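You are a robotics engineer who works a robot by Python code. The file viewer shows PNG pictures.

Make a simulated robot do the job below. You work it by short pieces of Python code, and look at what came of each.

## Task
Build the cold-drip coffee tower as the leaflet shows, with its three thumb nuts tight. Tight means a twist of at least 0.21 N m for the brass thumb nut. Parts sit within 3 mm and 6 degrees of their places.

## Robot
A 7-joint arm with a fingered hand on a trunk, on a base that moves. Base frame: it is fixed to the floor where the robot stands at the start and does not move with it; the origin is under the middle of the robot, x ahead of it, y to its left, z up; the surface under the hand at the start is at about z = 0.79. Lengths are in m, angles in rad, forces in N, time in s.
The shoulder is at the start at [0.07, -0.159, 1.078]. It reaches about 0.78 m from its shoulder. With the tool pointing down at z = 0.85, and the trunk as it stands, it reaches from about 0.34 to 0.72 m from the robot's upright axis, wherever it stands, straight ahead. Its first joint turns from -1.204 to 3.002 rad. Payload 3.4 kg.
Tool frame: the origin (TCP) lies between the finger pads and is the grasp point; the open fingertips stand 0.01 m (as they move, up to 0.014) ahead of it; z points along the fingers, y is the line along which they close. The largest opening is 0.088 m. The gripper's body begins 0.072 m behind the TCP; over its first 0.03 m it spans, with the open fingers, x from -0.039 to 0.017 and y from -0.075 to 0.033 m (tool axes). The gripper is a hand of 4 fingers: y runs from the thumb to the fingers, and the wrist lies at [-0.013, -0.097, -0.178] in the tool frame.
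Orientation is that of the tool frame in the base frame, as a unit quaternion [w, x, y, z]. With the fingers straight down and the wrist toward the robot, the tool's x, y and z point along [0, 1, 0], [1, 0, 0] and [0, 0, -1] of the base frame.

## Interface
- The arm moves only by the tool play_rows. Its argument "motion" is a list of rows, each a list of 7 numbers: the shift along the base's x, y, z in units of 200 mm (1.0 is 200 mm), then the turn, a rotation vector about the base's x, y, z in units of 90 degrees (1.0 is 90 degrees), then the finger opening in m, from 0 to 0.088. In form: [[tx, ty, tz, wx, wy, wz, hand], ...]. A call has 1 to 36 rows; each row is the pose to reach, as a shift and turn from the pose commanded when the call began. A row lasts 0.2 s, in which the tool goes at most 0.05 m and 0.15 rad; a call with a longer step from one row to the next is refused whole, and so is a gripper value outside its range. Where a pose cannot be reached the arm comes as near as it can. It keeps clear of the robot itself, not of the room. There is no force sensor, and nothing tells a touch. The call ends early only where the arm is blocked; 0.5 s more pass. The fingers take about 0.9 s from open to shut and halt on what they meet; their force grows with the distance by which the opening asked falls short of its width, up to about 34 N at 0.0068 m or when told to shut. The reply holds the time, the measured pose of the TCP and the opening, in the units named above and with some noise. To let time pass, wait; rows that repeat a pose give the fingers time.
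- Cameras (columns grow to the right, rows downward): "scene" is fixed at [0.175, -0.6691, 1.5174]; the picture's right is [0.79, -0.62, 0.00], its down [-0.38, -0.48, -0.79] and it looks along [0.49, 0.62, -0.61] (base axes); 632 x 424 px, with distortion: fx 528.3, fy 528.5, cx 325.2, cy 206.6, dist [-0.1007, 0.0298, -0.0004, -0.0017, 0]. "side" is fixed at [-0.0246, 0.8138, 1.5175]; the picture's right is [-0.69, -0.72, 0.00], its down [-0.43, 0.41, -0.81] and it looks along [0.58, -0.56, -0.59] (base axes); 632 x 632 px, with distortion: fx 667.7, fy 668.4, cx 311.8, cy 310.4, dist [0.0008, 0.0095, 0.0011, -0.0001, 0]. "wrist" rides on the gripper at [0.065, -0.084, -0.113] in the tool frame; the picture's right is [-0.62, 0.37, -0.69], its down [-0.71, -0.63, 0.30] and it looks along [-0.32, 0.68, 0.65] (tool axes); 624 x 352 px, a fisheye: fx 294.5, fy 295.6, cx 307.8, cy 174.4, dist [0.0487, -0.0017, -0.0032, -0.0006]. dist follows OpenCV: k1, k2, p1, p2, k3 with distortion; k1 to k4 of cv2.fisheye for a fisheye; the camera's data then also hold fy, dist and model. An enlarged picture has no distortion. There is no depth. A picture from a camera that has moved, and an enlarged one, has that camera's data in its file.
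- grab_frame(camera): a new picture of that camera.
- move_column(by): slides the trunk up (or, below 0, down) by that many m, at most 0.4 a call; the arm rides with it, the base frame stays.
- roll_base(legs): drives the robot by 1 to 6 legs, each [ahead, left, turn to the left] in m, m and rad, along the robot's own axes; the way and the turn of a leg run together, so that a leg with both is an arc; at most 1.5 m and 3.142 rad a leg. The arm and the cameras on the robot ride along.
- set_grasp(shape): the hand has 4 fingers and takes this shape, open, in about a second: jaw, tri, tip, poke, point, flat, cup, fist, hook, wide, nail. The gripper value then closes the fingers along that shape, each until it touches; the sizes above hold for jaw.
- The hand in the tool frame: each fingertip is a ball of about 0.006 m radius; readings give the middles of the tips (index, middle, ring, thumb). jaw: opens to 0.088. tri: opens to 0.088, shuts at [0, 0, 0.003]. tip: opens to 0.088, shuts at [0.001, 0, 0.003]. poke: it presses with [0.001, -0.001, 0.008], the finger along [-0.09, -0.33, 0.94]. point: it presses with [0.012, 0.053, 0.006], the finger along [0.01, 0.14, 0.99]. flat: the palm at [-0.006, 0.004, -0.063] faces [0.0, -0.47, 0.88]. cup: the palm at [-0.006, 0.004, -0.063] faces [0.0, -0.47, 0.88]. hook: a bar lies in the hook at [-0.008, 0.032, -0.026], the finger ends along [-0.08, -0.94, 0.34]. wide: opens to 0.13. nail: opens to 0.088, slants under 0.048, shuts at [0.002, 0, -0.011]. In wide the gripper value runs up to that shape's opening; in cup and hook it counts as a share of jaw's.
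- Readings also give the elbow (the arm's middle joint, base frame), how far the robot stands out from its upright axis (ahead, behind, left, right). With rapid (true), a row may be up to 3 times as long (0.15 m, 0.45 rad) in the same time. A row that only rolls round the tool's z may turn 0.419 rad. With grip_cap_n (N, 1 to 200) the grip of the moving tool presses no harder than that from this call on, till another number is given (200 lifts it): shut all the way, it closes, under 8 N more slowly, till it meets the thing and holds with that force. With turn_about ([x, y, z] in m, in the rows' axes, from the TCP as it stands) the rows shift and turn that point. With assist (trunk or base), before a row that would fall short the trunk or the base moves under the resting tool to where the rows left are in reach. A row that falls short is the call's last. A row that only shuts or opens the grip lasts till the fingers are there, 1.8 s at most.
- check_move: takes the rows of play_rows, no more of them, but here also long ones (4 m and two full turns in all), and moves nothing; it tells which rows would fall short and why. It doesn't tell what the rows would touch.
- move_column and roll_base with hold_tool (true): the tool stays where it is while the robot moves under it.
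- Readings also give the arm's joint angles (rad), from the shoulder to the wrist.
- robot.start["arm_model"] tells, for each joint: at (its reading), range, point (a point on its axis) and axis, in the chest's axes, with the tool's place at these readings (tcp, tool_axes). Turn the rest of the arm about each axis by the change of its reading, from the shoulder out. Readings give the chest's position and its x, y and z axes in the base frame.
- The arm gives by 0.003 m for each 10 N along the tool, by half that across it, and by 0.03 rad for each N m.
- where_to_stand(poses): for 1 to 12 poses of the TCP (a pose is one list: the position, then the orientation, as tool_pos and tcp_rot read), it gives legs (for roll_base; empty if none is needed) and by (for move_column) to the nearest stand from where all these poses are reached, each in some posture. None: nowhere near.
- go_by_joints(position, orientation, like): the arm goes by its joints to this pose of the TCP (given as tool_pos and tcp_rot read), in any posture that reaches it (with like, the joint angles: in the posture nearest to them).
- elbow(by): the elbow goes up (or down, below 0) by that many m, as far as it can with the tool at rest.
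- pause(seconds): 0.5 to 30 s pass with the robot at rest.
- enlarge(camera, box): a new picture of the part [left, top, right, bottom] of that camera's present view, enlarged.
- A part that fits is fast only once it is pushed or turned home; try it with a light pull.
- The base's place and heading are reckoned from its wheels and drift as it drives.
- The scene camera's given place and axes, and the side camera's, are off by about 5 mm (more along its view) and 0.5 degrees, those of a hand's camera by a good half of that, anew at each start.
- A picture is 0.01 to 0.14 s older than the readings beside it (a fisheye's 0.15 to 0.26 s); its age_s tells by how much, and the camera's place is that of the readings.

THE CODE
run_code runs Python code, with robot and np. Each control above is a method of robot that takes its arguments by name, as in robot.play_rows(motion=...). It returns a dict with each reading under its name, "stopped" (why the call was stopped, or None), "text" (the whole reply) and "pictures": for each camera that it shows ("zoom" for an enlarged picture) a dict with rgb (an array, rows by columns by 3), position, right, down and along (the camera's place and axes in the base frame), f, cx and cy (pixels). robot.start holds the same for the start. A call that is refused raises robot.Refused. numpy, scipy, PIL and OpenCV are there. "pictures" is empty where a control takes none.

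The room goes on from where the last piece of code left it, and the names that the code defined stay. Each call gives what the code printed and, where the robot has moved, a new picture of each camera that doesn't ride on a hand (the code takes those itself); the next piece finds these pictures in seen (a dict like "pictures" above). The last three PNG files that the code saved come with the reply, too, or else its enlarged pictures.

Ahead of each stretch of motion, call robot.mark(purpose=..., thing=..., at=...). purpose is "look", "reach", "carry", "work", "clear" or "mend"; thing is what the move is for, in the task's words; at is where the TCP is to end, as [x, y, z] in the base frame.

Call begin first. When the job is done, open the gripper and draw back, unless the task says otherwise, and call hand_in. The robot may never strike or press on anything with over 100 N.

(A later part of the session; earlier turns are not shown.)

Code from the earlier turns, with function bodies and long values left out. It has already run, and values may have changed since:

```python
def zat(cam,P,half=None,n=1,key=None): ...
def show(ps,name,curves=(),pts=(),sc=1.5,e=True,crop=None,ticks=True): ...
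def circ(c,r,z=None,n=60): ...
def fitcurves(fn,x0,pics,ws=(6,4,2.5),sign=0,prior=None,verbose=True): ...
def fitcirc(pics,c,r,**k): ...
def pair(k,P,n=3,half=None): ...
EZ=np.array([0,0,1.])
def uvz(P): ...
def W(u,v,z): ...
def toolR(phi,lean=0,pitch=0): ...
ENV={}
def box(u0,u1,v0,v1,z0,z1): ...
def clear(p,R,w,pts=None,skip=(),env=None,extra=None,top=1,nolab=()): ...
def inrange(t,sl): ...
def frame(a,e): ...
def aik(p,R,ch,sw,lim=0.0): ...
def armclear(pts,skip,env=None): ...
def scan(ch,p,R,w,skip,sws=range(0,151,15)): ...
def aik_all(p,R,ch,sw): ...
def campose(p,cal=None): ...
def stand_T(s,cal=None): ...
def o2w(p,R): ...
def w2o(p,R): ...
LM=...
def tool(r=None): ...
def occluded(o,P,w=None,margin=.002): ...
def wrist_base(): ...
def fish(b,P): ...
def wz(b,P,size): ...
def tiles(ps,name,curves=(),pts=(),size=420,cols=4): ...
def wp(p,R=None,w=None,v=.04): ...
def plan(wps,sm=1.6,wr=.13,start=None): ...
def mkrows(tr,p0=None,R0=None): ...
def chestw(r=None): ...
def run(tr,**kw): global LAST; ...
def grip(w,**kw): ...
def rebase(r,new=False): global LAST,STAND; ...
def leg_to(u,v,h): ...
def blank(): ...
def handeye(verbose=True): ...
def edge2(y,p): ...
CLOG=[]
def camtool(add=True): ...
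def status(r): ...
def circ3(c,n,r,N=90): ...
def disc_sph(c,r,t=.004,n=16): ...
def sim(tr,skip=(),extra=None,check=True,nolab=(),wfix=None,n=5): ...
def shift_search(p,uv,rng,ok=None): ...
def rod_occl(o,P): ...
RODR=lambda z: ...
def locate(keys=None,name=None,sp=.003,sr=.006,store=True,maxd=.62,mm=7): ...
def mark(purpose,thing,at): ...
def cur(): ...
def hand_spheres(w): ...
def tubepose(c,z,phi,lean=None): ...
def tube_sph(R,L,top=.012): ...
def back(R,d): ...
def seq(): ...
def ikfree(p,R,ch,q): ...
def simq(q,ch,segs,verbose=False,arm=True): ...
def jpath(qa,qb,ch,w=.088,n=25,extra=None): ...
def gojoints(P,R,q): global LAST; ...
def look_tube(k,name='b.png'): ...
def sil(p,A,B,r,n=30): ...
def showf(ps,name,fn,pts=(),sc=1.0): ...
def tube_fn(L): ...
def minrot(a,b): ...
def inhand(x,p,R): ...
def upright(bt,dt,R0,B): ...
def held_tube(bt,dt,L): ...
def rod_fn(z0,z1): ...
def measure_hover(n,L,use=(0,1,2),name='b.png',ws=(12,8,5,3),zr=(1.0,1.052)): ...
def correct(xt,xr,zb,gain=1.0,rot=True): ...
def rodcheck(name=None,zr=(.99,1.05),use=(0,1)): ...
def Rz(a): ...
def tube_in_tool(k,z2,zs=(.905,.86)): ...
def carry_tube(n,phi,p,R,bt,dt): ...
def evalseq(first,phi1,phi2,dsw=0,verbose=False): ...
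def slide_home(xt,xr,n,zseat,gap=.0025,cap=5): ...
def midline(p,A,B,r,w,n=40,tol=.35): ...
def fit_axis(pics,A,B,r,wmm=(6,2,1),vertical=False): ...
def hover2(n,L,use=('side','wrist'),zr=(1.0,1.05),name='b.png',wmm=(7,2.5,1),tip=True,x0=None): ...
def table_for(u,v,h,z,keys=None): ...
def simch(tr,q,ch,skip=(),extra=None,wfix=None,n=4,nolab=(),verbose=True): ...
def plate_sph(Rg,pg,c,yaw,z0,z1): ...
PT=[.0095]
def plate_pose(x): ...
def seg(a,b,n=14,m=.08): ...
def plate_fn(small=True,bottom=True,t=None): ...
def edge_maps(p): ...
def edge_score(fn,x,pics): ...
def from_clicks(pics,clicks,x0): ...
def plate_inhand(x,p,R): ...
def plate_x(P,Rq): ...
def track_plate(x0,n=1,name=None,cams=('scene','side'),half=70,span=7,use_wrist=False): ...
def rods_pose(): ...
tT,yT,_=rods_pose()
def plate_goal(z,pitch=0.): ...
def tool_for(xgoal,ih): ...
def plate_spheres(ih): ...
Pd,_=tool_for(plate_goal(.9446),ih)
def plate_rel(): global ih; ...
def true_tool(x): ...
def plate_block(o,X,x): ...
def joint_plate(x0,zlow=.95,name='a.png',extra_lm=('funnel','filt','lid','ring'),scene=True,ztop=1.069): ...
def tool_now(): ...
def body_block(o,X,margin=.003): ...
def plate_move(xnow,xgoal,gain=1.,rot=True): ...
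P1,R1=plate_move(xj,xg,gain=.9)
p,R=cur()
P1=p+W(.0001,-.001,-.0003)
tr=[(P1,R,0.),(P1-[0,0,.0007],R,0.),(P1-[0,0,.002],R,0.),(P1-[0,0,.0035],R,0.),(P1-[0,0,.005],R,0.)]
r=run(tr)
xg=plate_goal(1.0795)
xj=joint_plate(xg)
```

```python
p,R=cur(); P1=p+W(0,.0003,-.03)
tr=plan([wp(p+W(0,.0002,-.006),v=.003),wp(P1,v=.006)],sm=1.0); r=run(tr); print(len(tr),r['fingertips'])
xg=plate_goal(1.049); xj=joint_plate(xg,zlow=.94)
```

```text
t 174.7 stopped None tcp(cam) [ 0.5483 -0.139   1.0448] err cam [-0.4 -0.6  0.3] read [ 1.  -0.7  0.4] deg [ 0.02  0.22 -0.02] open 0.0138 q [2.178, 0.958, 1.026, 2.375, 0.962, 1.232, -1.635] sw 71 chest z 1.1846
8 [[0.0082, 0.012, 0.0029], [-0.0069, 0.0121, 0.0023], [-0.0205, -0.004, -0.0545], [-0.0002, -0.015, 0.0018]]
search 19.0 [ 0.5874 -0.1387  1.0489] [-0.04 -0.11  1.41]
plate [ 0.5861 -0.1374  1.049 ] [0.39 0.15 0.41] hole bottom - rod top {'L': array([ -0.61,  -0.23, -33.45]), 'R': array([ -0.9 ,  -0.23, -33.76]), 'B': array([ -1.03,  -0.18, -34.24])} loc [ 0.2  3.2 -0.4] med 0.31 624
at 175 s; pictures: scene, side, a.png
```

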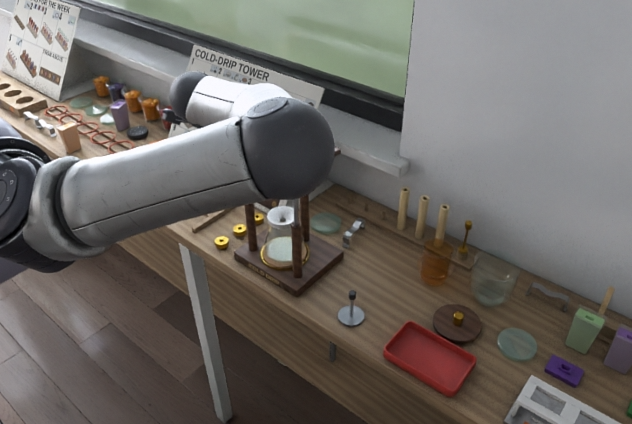

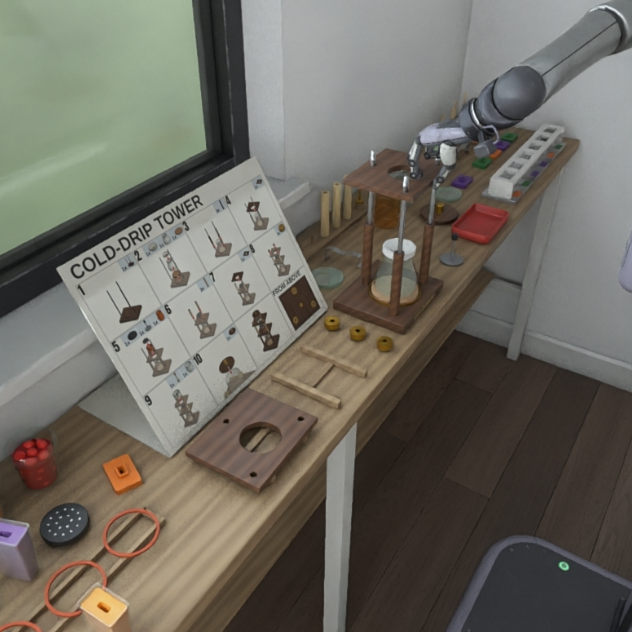

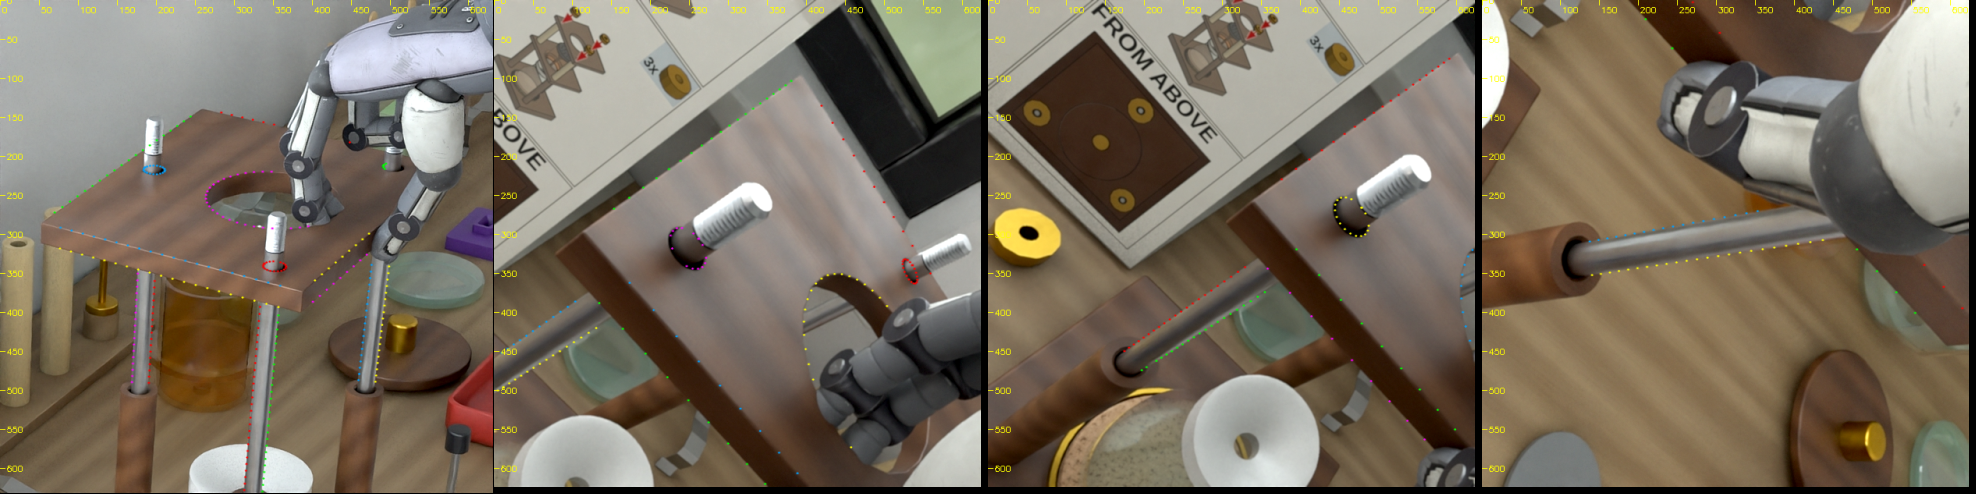

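```python
p,R=cur(); dzs=1.049-.9452; Pend=p+W(.0008,.0002,-dzs)
tr=plan([wp(p+W(.0008,.0002,-.015),v=.008),wp(Pend+[0,0,.008],v=.012),wp(Pend,v=.004)],sm=1.0)
sim(tr,skip=('p1',),wfix=.02)
k=len(tr)//2; r=run(tr[:k]); print(r['fingertips'])
e=uvz(CLOG[-1][1])
if abs(e[2])<.0025 and abs(r['opening']-.0139)<.001:
    r=run(tr[k:]); print(r['fingertips'])
    zc=.9452
else: zc=1.049-(p-tr[k-1][0])[2]
xg=plate_goal(zc); xl,ps=track_plate(xg,span=1,name='a.png')
```

```text
12 rows; hand [(0.0216, 'rodR', 'ring', 4), (0.0245, 'funnel', 'middle', 11), (0.0321, 'rodL', 'index', 4), (0.0346, 'carafe2', 'middle', 11), (0.0368, 'tR', 'middle', 11)] arm (0.094, 'rodR', 11) q [ 1.91  0.89  0.89  2.33  0.56  1.18 -1.41] sw 69 e 0.0 limit margin 0.13 (4, 1)
check: every row is in reach
t 176.3 stopped None tcp(cam) [ 0.551  -0.1399  0.9878] err cam [ 1.4 -1.7 -0.4] read [-0.8 -0.4 -0.2] deg [-0.02  0.22 -0.06] open 0.0138 q [2.03, 0.93, 0.951, 2.368, 0.742, 1.204, -1.52] sw 71 chest z 1.1844
[[0.0082, 0.012, 0.0029], [-0.0069, 0.0121, 0.0023], [-0.0205, -0.004, -0.0545], [-0.0002, -0.015, 0.0018]]
t 178.0 stopped None tcp(cam) [ 0.55   -0.1384  0.9421] err cam [ 0.5 -0.3  1.5] read [0.6 0.2 1.3] deg [ 0.1  -0.   -0.06] open 0.0138 q [1.915, 0.881, 0.888, 2.325, 0.574, 1.18, -1.414] sw 69 chest z 1.1845
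[[0.0082, 0.012, 0.0029], [-0.0069, 0.0121, 0.0023], [-0.0205, -0.004, -0.0545], [-0.0002, -0.015, 0.0018]]
plate [ 0.5879 -0.137   0.9458] yaw,roll,pitch [ 0.46  0.1  -0.14] score 16.3
at 178 s; pictures: scene, side, a.png
```

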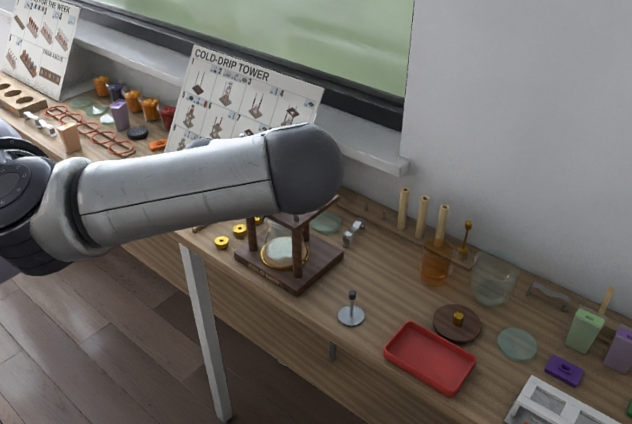

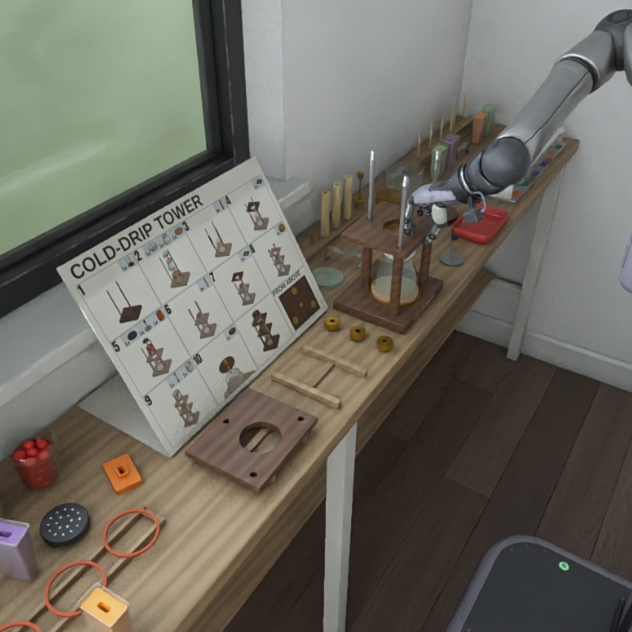

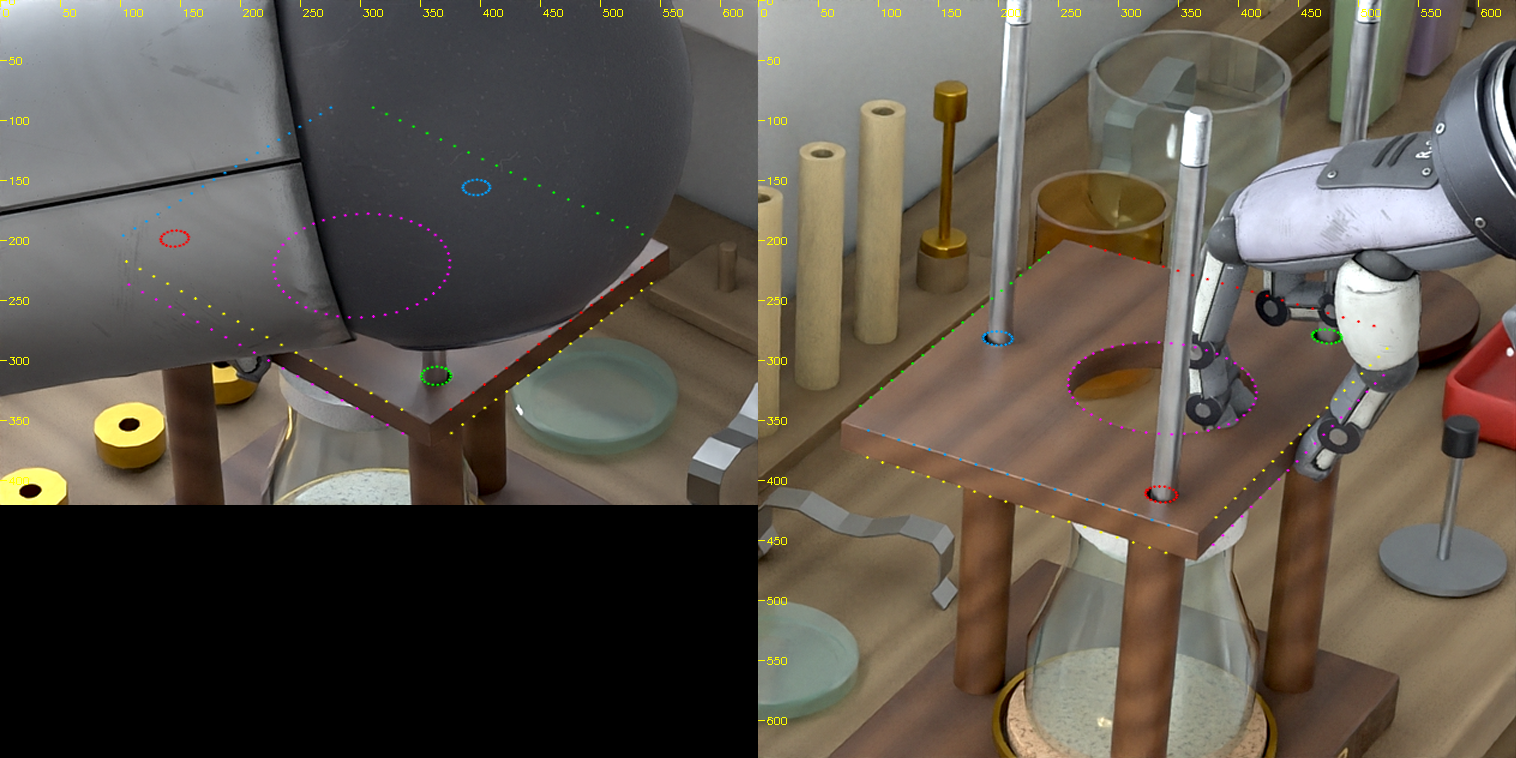

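```python
p,R=cur(); mark('clear','plate',p+[0,0,.14])
r=grip(.036)
ENV.pop('p1',None); ENV['rails1']=box(.52,.656,.07,.165,.79,.803); ENV['plate1']=box(.537,.662,-.213,-.062,.9346,.945)
ps=pair('amber',W(.739,-.391,.83),n=1,half=52)
xa=fitcirc(ps,LM['amber'][:3],LM['amber'][3],ws=(6,4,2.5)); print(uvz(xa[:3]),xa[3])
show(ps,'a.png',curves=[circ(xa[:3],xa[3],n=48),circ([*xa[:2],.812],.034,n=48),circ([*xa[:2],.79],.0285,n=48)],sc=1.5)
for phi in(-45,-35,-30,-25,-20,-15,0,20,30):
    R_=toolR(phi); out=[]
    for w in(.057,.068):
        c=[clear(W(*tT,z)-R_@np.array([-.002,-.001,0]),R_,w,skip=('plate1','funnel','carafe','carafe2','tL','tB','tR')) for z in(.988,1.01,1.04,1.07)]; out.append(min(c))
    print(phi,out)
```

```text
t 179.5 stopped None tcp(cam) [ 0.5496 -0.1368  0.9413] err cam [0.1 1.3 0.7] read [0.6 0.2 0.7] deg [ 0.05  0.04 -0.05] open 0.0361 q [1.913, 0.881, 0.885, 2.325, 0.569, 1.178, -1.412] sw 69 chest z 1.1844
fit [ 0.8068 -0.2199  0.8653  0.0285] med 0.23 n 178
[ 0.7391 -0.3912  0.8653] 0.028511977749649205
-45 [(0.0048, 'rodL', 'palm'), (0.0048, 'rodL', 'palm')]
-35 [(0.01, 'rodL', 'palm'), (0.01, 'rodL', 'palm')]
-30 [(0.0131, 'rodB', 'index'), (0.0118, 'rodB', 'index')]
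-25 [(0.0114, 'rodB', 'index'), (0.0093, 'rodB', 'index')]
-20 [(0.0103, 'rodB', 'index'), (0.0073, 'rodB', 'index')]
-15 [(0.0098, 'rodB', 'index'), (0.0061, 'rodB', 'index')]
0 [(0.0083, 'rodB', 'middle'), (0.0063, 'rodB', 'middle')]
20 [(0.0074, 'rodR', 'palm'), (0.0069, 'rodB', 'middle')]
30 [(0.0016, 'rodR', 'palm'), (0.0016, 'rodR', 'palm')]
at 180 s; pictures: scene, side, a.png
```

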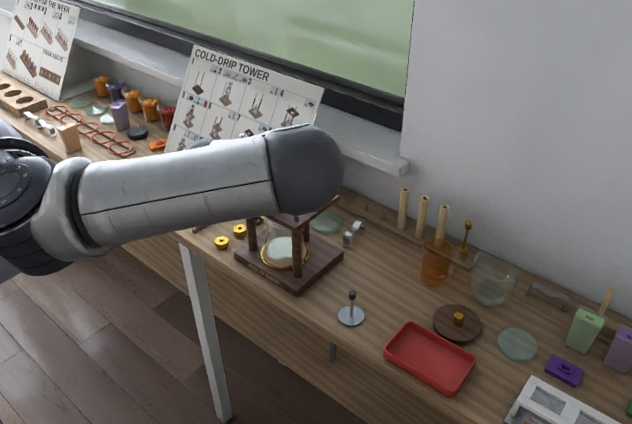

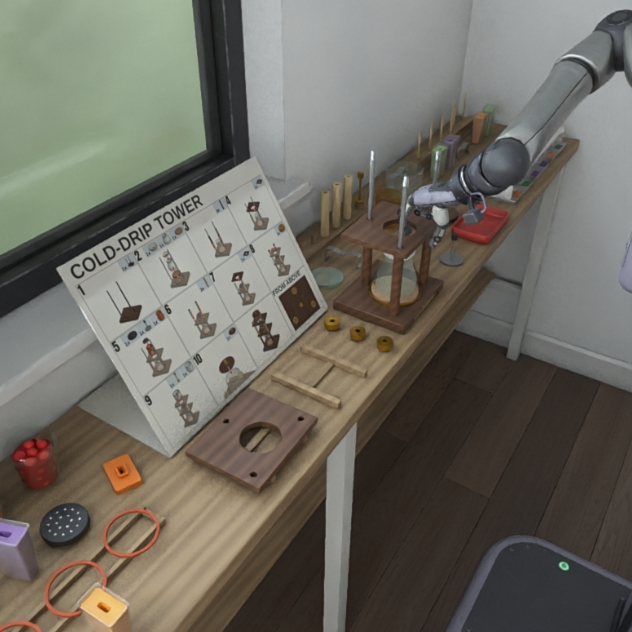

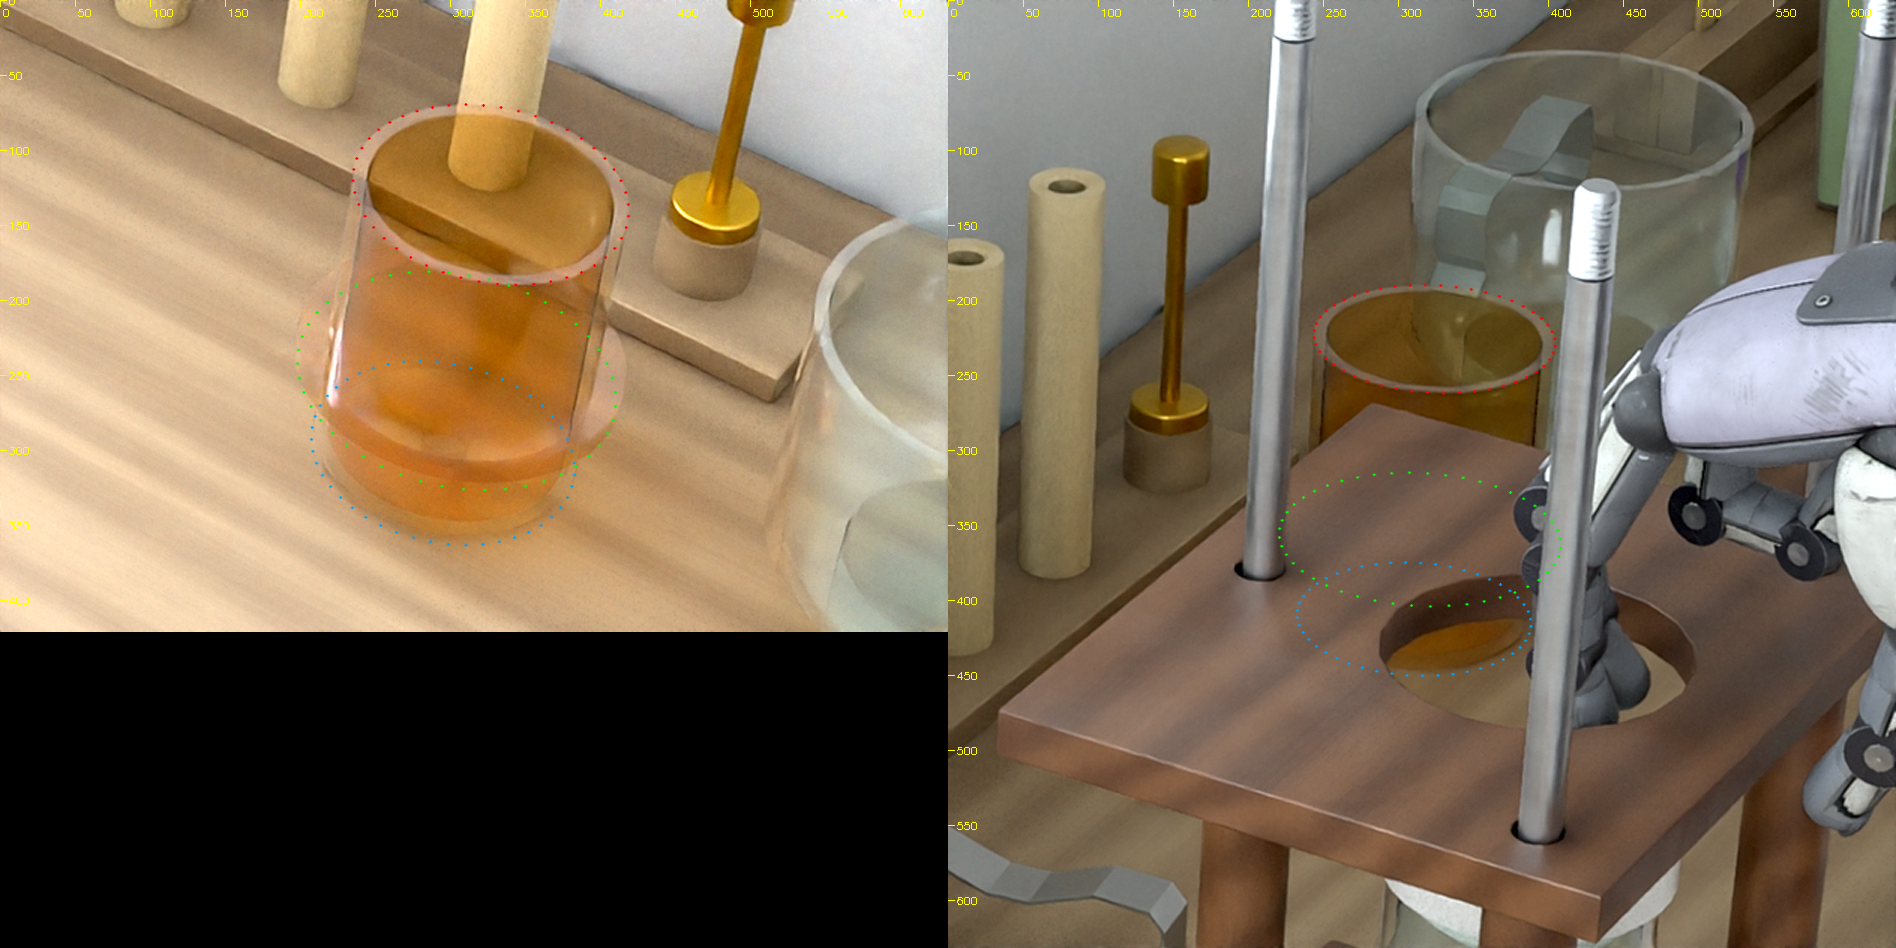

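```python
Ra=toolR(-30); Pa=np.array([*xa[:2],.852])-Ra@np.array([0,-.0008,0])
p,R=cur()
t1=plan([wp(p+[0,0,.03],v=.02),wp(W(.556,-.14,1.105),toolR(-3,0,2),v=.045),wp(W(.64,-.27,1.10),toolR(-20),w=.076,v=.045),wp(Pa+[0,0,.10],Ra,v=.045),wp(Pa+[0,0,.03],v=.03)],sm=1.4)
t2=plan([wp(Pa,v=.012)],sm=.8,start=(t1[-1][0],Ra)); t2=[(a,b_,.076) for a,b_,c in t2]
ok=sim(t1+t2,skip=('plate1','amber'),n=7)
print(min(clear(a,b_,c,env={'amber':ENV['amber']}) for a,b_,c in t1))
```

```text
21 rows; hand [(0.0198, 'rodR', 'ring', 2), (0.0241, 'valve', 'index', 17), (0.0296, 'res', 'ring', 20), (0.0321, 'rodL', 'index', 0), (0.0322, 'funnel', 'middle', 0), (0.04, 'rodB', 'index', 5), (0.0403, 'tR', 'middle', 0)] arm (0.096, 'rodR', 0) q [ 1.56  0.73  0.93  0.97  1.29  0.62 -2.01] sw 56 e 0.0001 limit margin 0.15 (4, 2)
check: every row is in reach
(0.0102, 'amber', 'middle')
at 180 s; pictures: scene, side
```

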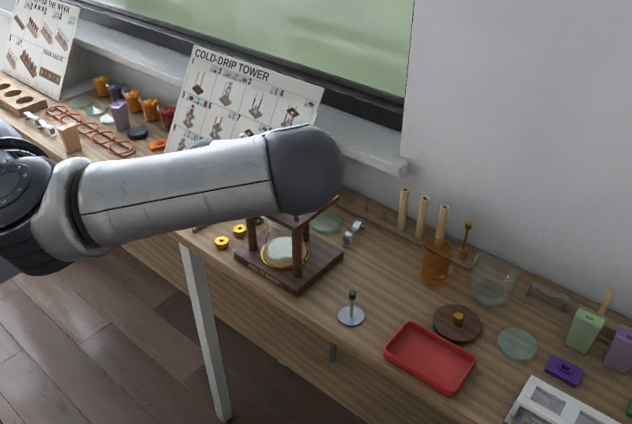

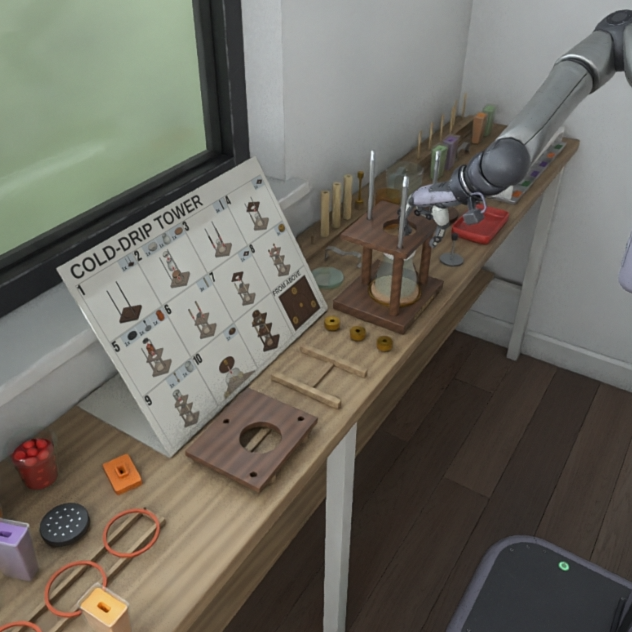

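```python
mark('reach','amber cup',Pa)
r=run(t1)
b=locate(keys=['amber','res','l1o','l3o','lid']); pt,Rt=b['tool']; print('true - goal',np.round(uvz(pt-Pa)*1e3,1))
ps=pair('x',W(*tT,.945),n=1,half=66); xp1f=fitcurves(plate_fn(t=PT[0],small=False),plate_goal(.945),ps,ws=(5,3,2)); print(np.degrees(xp1f[3:]))
showf(ps,'a.png',lambda p:plate_fn(t=PT[0])(xp1f,p),sc=1.2)
```

```text
t 183.6 stopped None tcp(cam) [ 0.7396 -0.3929  0.8816] err cam [-0.1 -1.3 -0.4] read [-0.1 -0.8  1.1] deg [-0.01  0.08 -0.19] open 0.0773 q [1.634, 0.773, 0.955, 1.037, 1.285, 0.693, -2.039] sw 60 chest z 1.184
locate: tcp off (u,v,z) mm [0.6 0.4 0.2] rot deg [-0.03  0.05  0.09] sd [0.8 0.8 0.8] {'amber': 0.0, 'l3o': 0.0}
true - goal [ 0.5 -0.9 29.8]
fit [ 0.5884 -0.138   0.9451  0.0115  0.0009 -0.0008] med 0.36 n 225
[ 0.6608  0.0491 -0.0456]
at 184 s; pictures: scene, side, a.png
```

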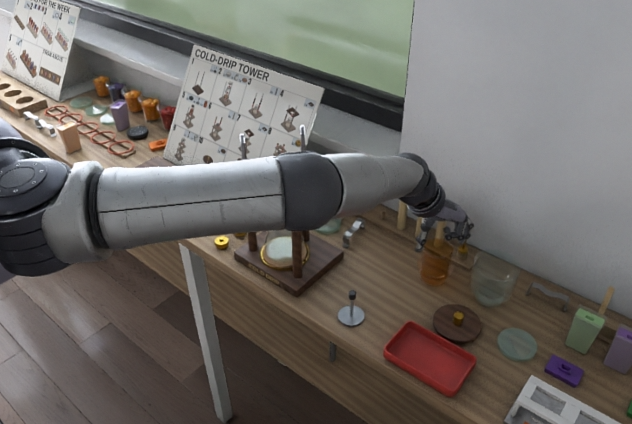

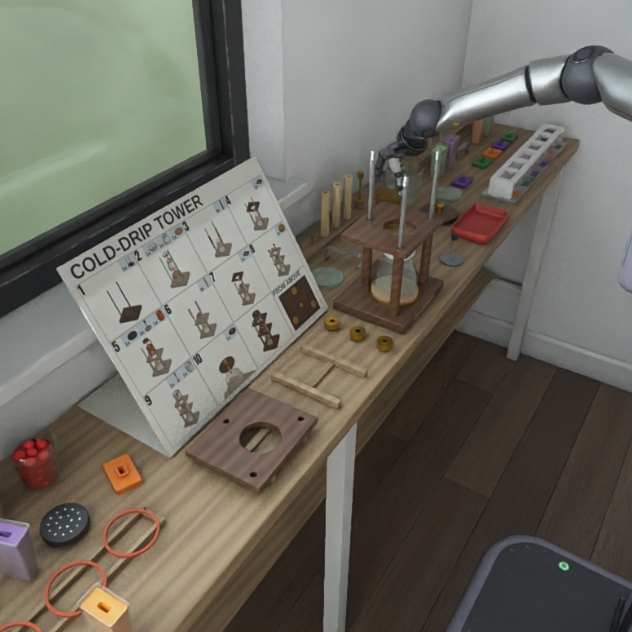

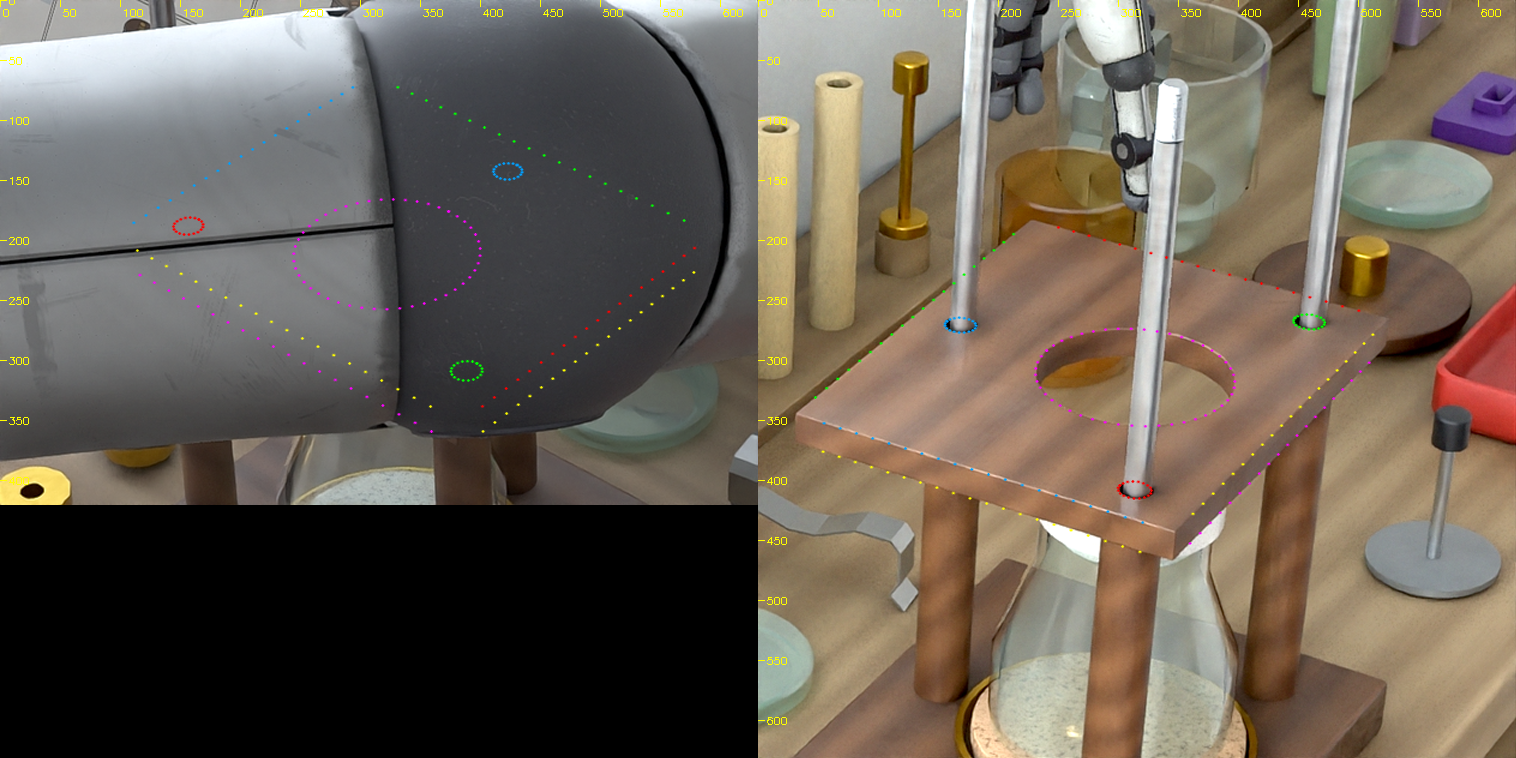

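```python
Pg=Pa+W(-.0004,.0007,0)
run(plan([wp(Pg,v=.012)],sm=.8))
r=grip(0.0,grip_cap_n=10); print(r['fingertips'])
LM.pop('amber'); ENV.pop('amber')
mark('carry','amber cup',W(*tT,.986))
r=run(plan([wp(Pg+[0,0,.01],v=.006),wp(Pg+[0,0,.05],v=.02)],sm=.8)); print(r['fingertips'])
pt,Rt=tool_now(); b=wrist_base()
ps=[zat('scene',pt-[0,0,.025],half=52),zat('side',pt-[0,0,.025],half=52),wz(b,pt-[0,0,.02],.06)]
c=np.array([*xa[:2],.8653+.05])
show(ps,'a.png',curves=[circ(c,.0285,n=48),circ(c-[0,0,.0753],.0275,n=48)],sc=1)
```

```text
t 184.9 stopped None tcp(cam) [ 0.7396 -0.392   0.8516] err cam [ 0.2 -1.1 -0.4] read [-0.8  1.4  0.3] deg [-0.08  0.14 -0.09] open 0.0773 q [1.56, 0.733, 0.944, 0.976, 1.276, 0.635, -2.007] sw 57 chest z 1.1835
t 187.9 stopped None tcp(cam) [ 0.7381 -0.3925  0.8517] err cam [-1.3 -1.6 -0.3] read [-0.1 -1.  -0.7] deg [-0.04  0.3  -0.11] open 0.0507 q [1.56, 0.735, 0.944, 0.974, 1.276, 0.634, -2.011] sw 57 chest z 1.1835
[[0.007, 0.0298, 0.0043], [-0.0069, 0.0296, 0.0025], [-0.0212, -0.0041, -0.0549], [-0.0001, -0.0333, 0.0034]]
t 189.5 stopped None tcp(cam) [ 0.7383 -0.3908  0.9027] err cam [-1.   0.1  0.7] read [-0.  -0.6  1.2] deg [-0.1   0.24 -0.03] open 0.0507 q [1.691, 0.794, 0.944, 1.084, 1.293, 0.731, -2.046] sw 61 chest z 1.1835
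[[0.007, 0.0298, 0.0043], [-0.0069, 0.0296, 0.0025], [-0.0212, -0.0041, -0.0549], [-0.0001, -0.0333, 0.0034]]
at 190 s; pictures: scene, side, a.png
```

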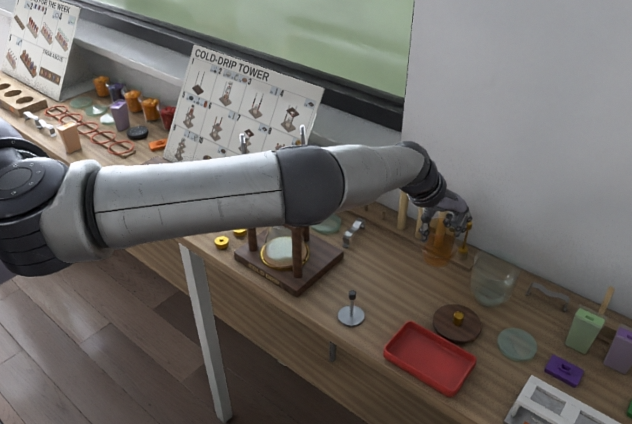

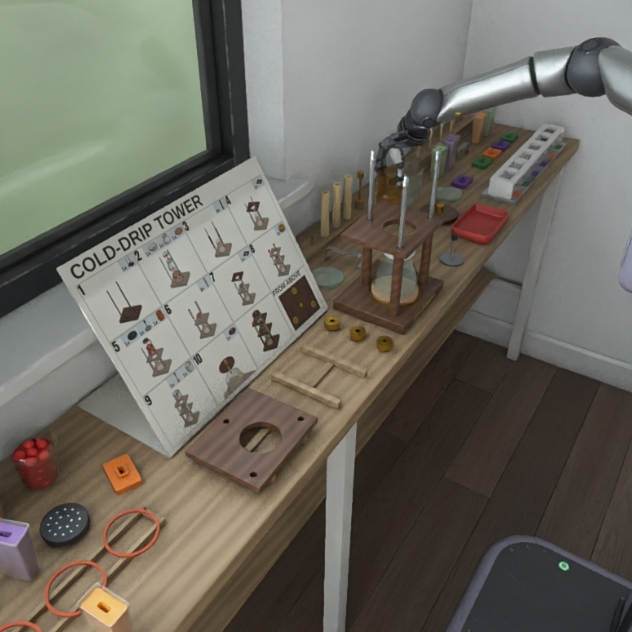

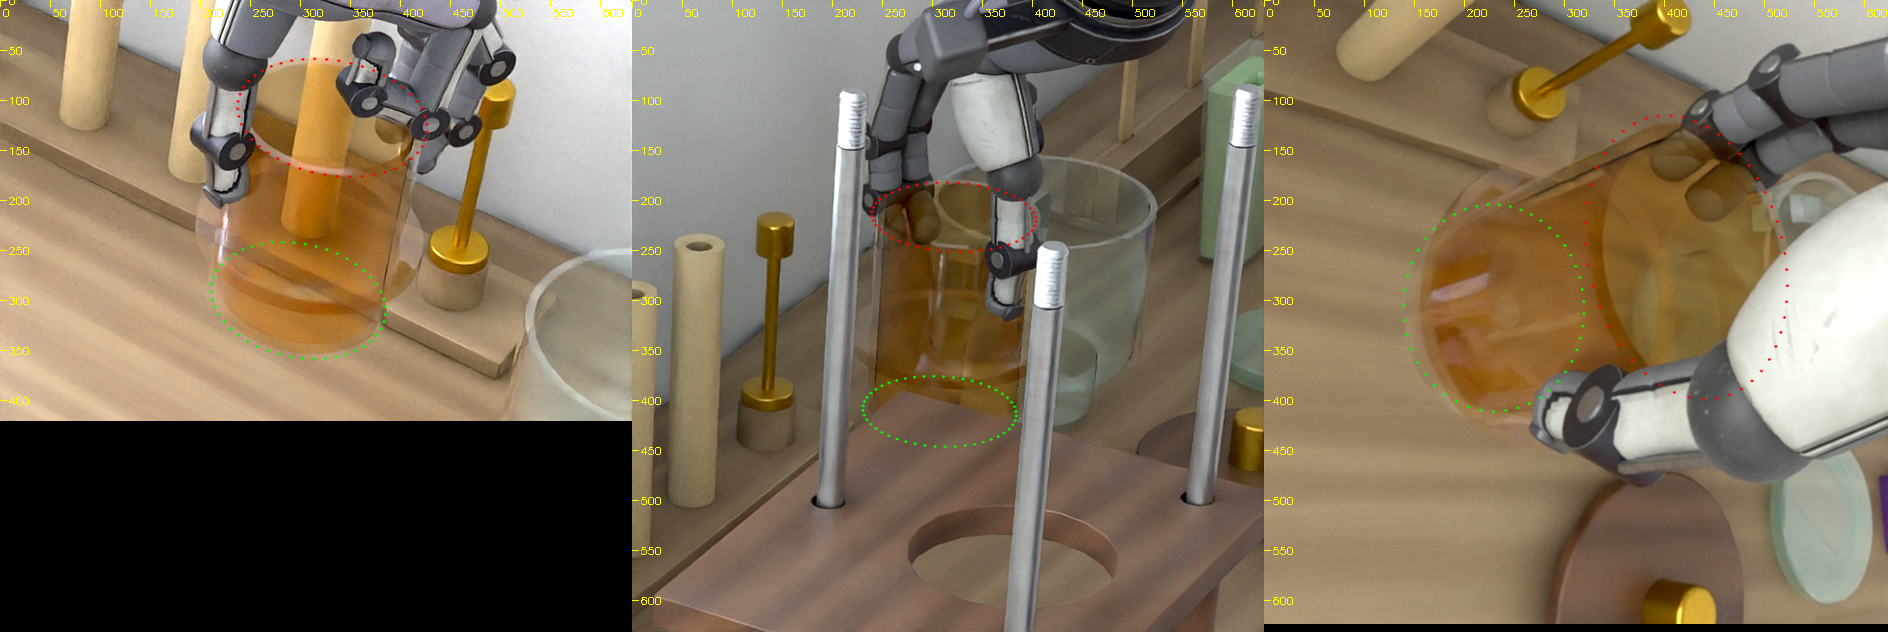

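```python
def axis_circ(B,d,h,r,n=48):
    Q=minrot(EZ,d); a=np.linspace(0,2*np.pi,n); return B+d*h+np.stack([r*np.cos(a),r*np.sin(a),0*a],1)@Q.T
def dirv(x): d=np.array([x[3],x[4],1.]); return d/np.linalg.norm(d)
def near_arc(p,B,d,h,r,span=70,n=24,far=False):
    o,_=campose(p); Cc=B+d*h; v=o-Cc; v-=d*(v@d); v/=np.linalg.norm(v); v*=(-1 if far else 1); s=np.cross(d,v); a=np.radians(np.linspace(-span,span,n))
    return Cc+r*(np.cos(a)[:,None]*v+np.sin(a)[:,None]*s)
def cup_fn(x,p,rb=None):
    B=x[:3]; d=dirv(x); rb=rb or (x[5] if len(x)>5 else RB[0])
    return [axis_circ(B,d,.0753,.0285)]+sil(p,B+d*.03,B+d*.07,.0285,20)+[near_arc(p,B,d,0,rb)]
RB=[.0275]
xc=fitcurves(cup_fn,[*(c-[0,0,.0753]),0,0,.0275],ps[:2],ws=(6,4,2.5)); print(uvz(xc[:3]),np.degrees(xc[3:5]))
showf(ps,'a.png',lambda p:cup_fn(xc,p))
bt,dt=inhand(xc,pt,Rt); print(bt,dt)
def held_cyl(bt,dt,hs,rs,t=.004):
    Q=minrot(EZ,dt); out=[]
    for h,r_ in zip(hs,rs): s=disc_sph([0,0,h],r_,t); out.append(np.c_[s[:,:3]@Q.T+bt,s[:,3]])
    return np.vstack(out)
HS=held_cyl(bt,dt,[.004,.024,.05,.071],[.028,.035,.0285,.0285])
HOLE1=np.array([.5877,-.1374])
Ph,Rh=upright(bt,dt,toolR(-30),W(*HOLE1,.953)); p,R=cur()
tr=plan([wp(W(.70,-.33,1.08),Rh,v=.04),wp(W(.64,-.23,1.165),v=.04),wp([Ph[0],Ph[1],1.165],v=.035),wp(Ph+[0,0,.03],v=.03),wp(Ph,v=.012)],sm=1.4)
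sim(tr,extra=HS,wfix=.057,n=7)
```

```text
fit [ 0.8053 -0.2204  0.8416 -0.004   0.0004  0.0259] med 0.51 n 196
[ 0.7375 -0.3913  0.8416] [-0.2297  0.0205]
[-0.0006 -0.0003  0.061 ] [-0.0044 -0.0067 -1.    ]
20 rows; hand [(0.008, 'plate1', 'held', 19), (0.0132, 'rodB', 'index', 16), (0.0262, 'rodL', 'thumb', 17), (0.0281, 'rodR', 'ring', 19), (0.031, 'tB', 'held', 19), (0.0367, 'tR', 'held', 19), (0.0398, 'res', 'held', 0)] arm (0.087, 'rodL', 19) q [ 2.12  0.66  0.98  2.05  1.22  1.36 -1.22] sw 63 e 0.0001 limit margin 0.47 (4, 19)
check: every row is in reach
at 190 s; pictures: scene, side, a.png
```

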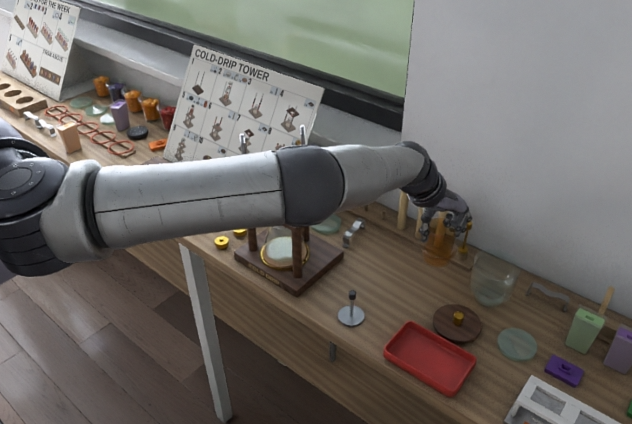

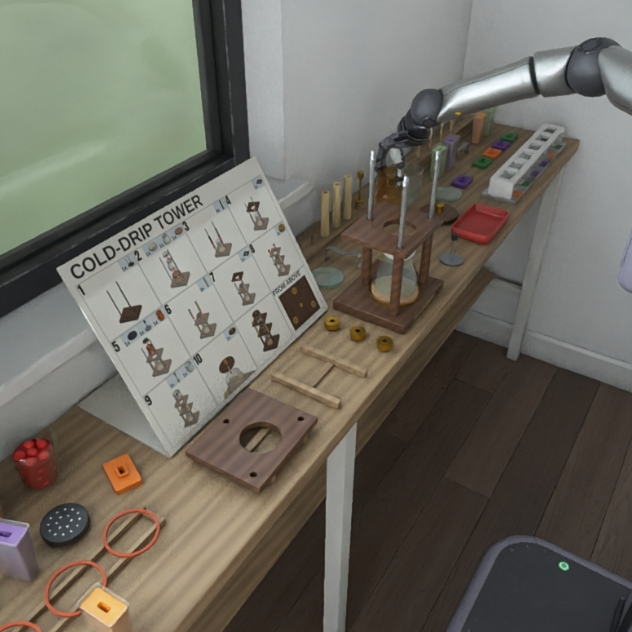

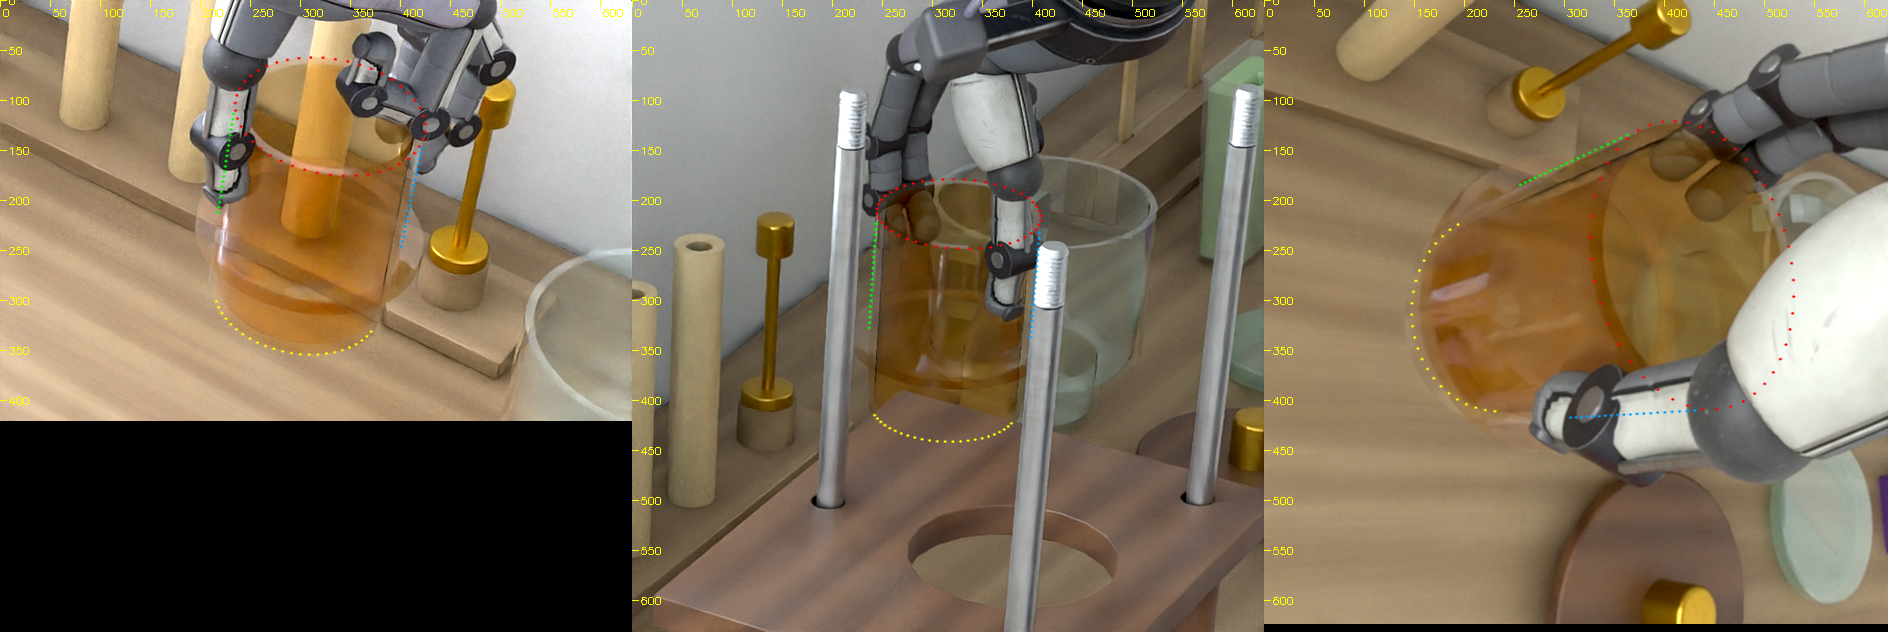

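```python
r=run(tr); print(r['fingertips'])
pt,Rt=tool_now(); b=wrist_base(); B0=pt+Rt@bt; d0=Rt@dt
ps=[zat('side',B0+[0,0,.025],half=52,n=1),wz(b,B0+[0,0,.015],.075)]
RB[0]=.0265
xc=np.r_[B0,d0[0]/d0[2],d0[1]/d0[2]]
pf=plate_fn(t=PT[0]); x1=np.r_[HOLE1,.945,yT,0,0]
showf(ps,'a.png',lambda p:cup_fn(xc,p)+pf(x1,p),sc=1.5)
```

```text
t 193.9 stopped None tcp(cam) [ 0.5894 -0.1374  1.0145] err cam [ 0.6 -0.5  0.5] read [ 1.8 -1.6  0.8] deg [-0.03  0.22 -0.15] open 0.0488 q [2.105, 0.67, 1.002, 2.042, 1.218, 1.372, -1.236] sw 64 chest z 1.1837
[[0.007, 0.0298, 0.0043], [-0.0064, 0.0297, 0.0042], [-0.0212, -0.0041, -0.0549], [0.0012, -0.0334, 0.0018]]
at 194 s; pictures: scene, side, a.png
```

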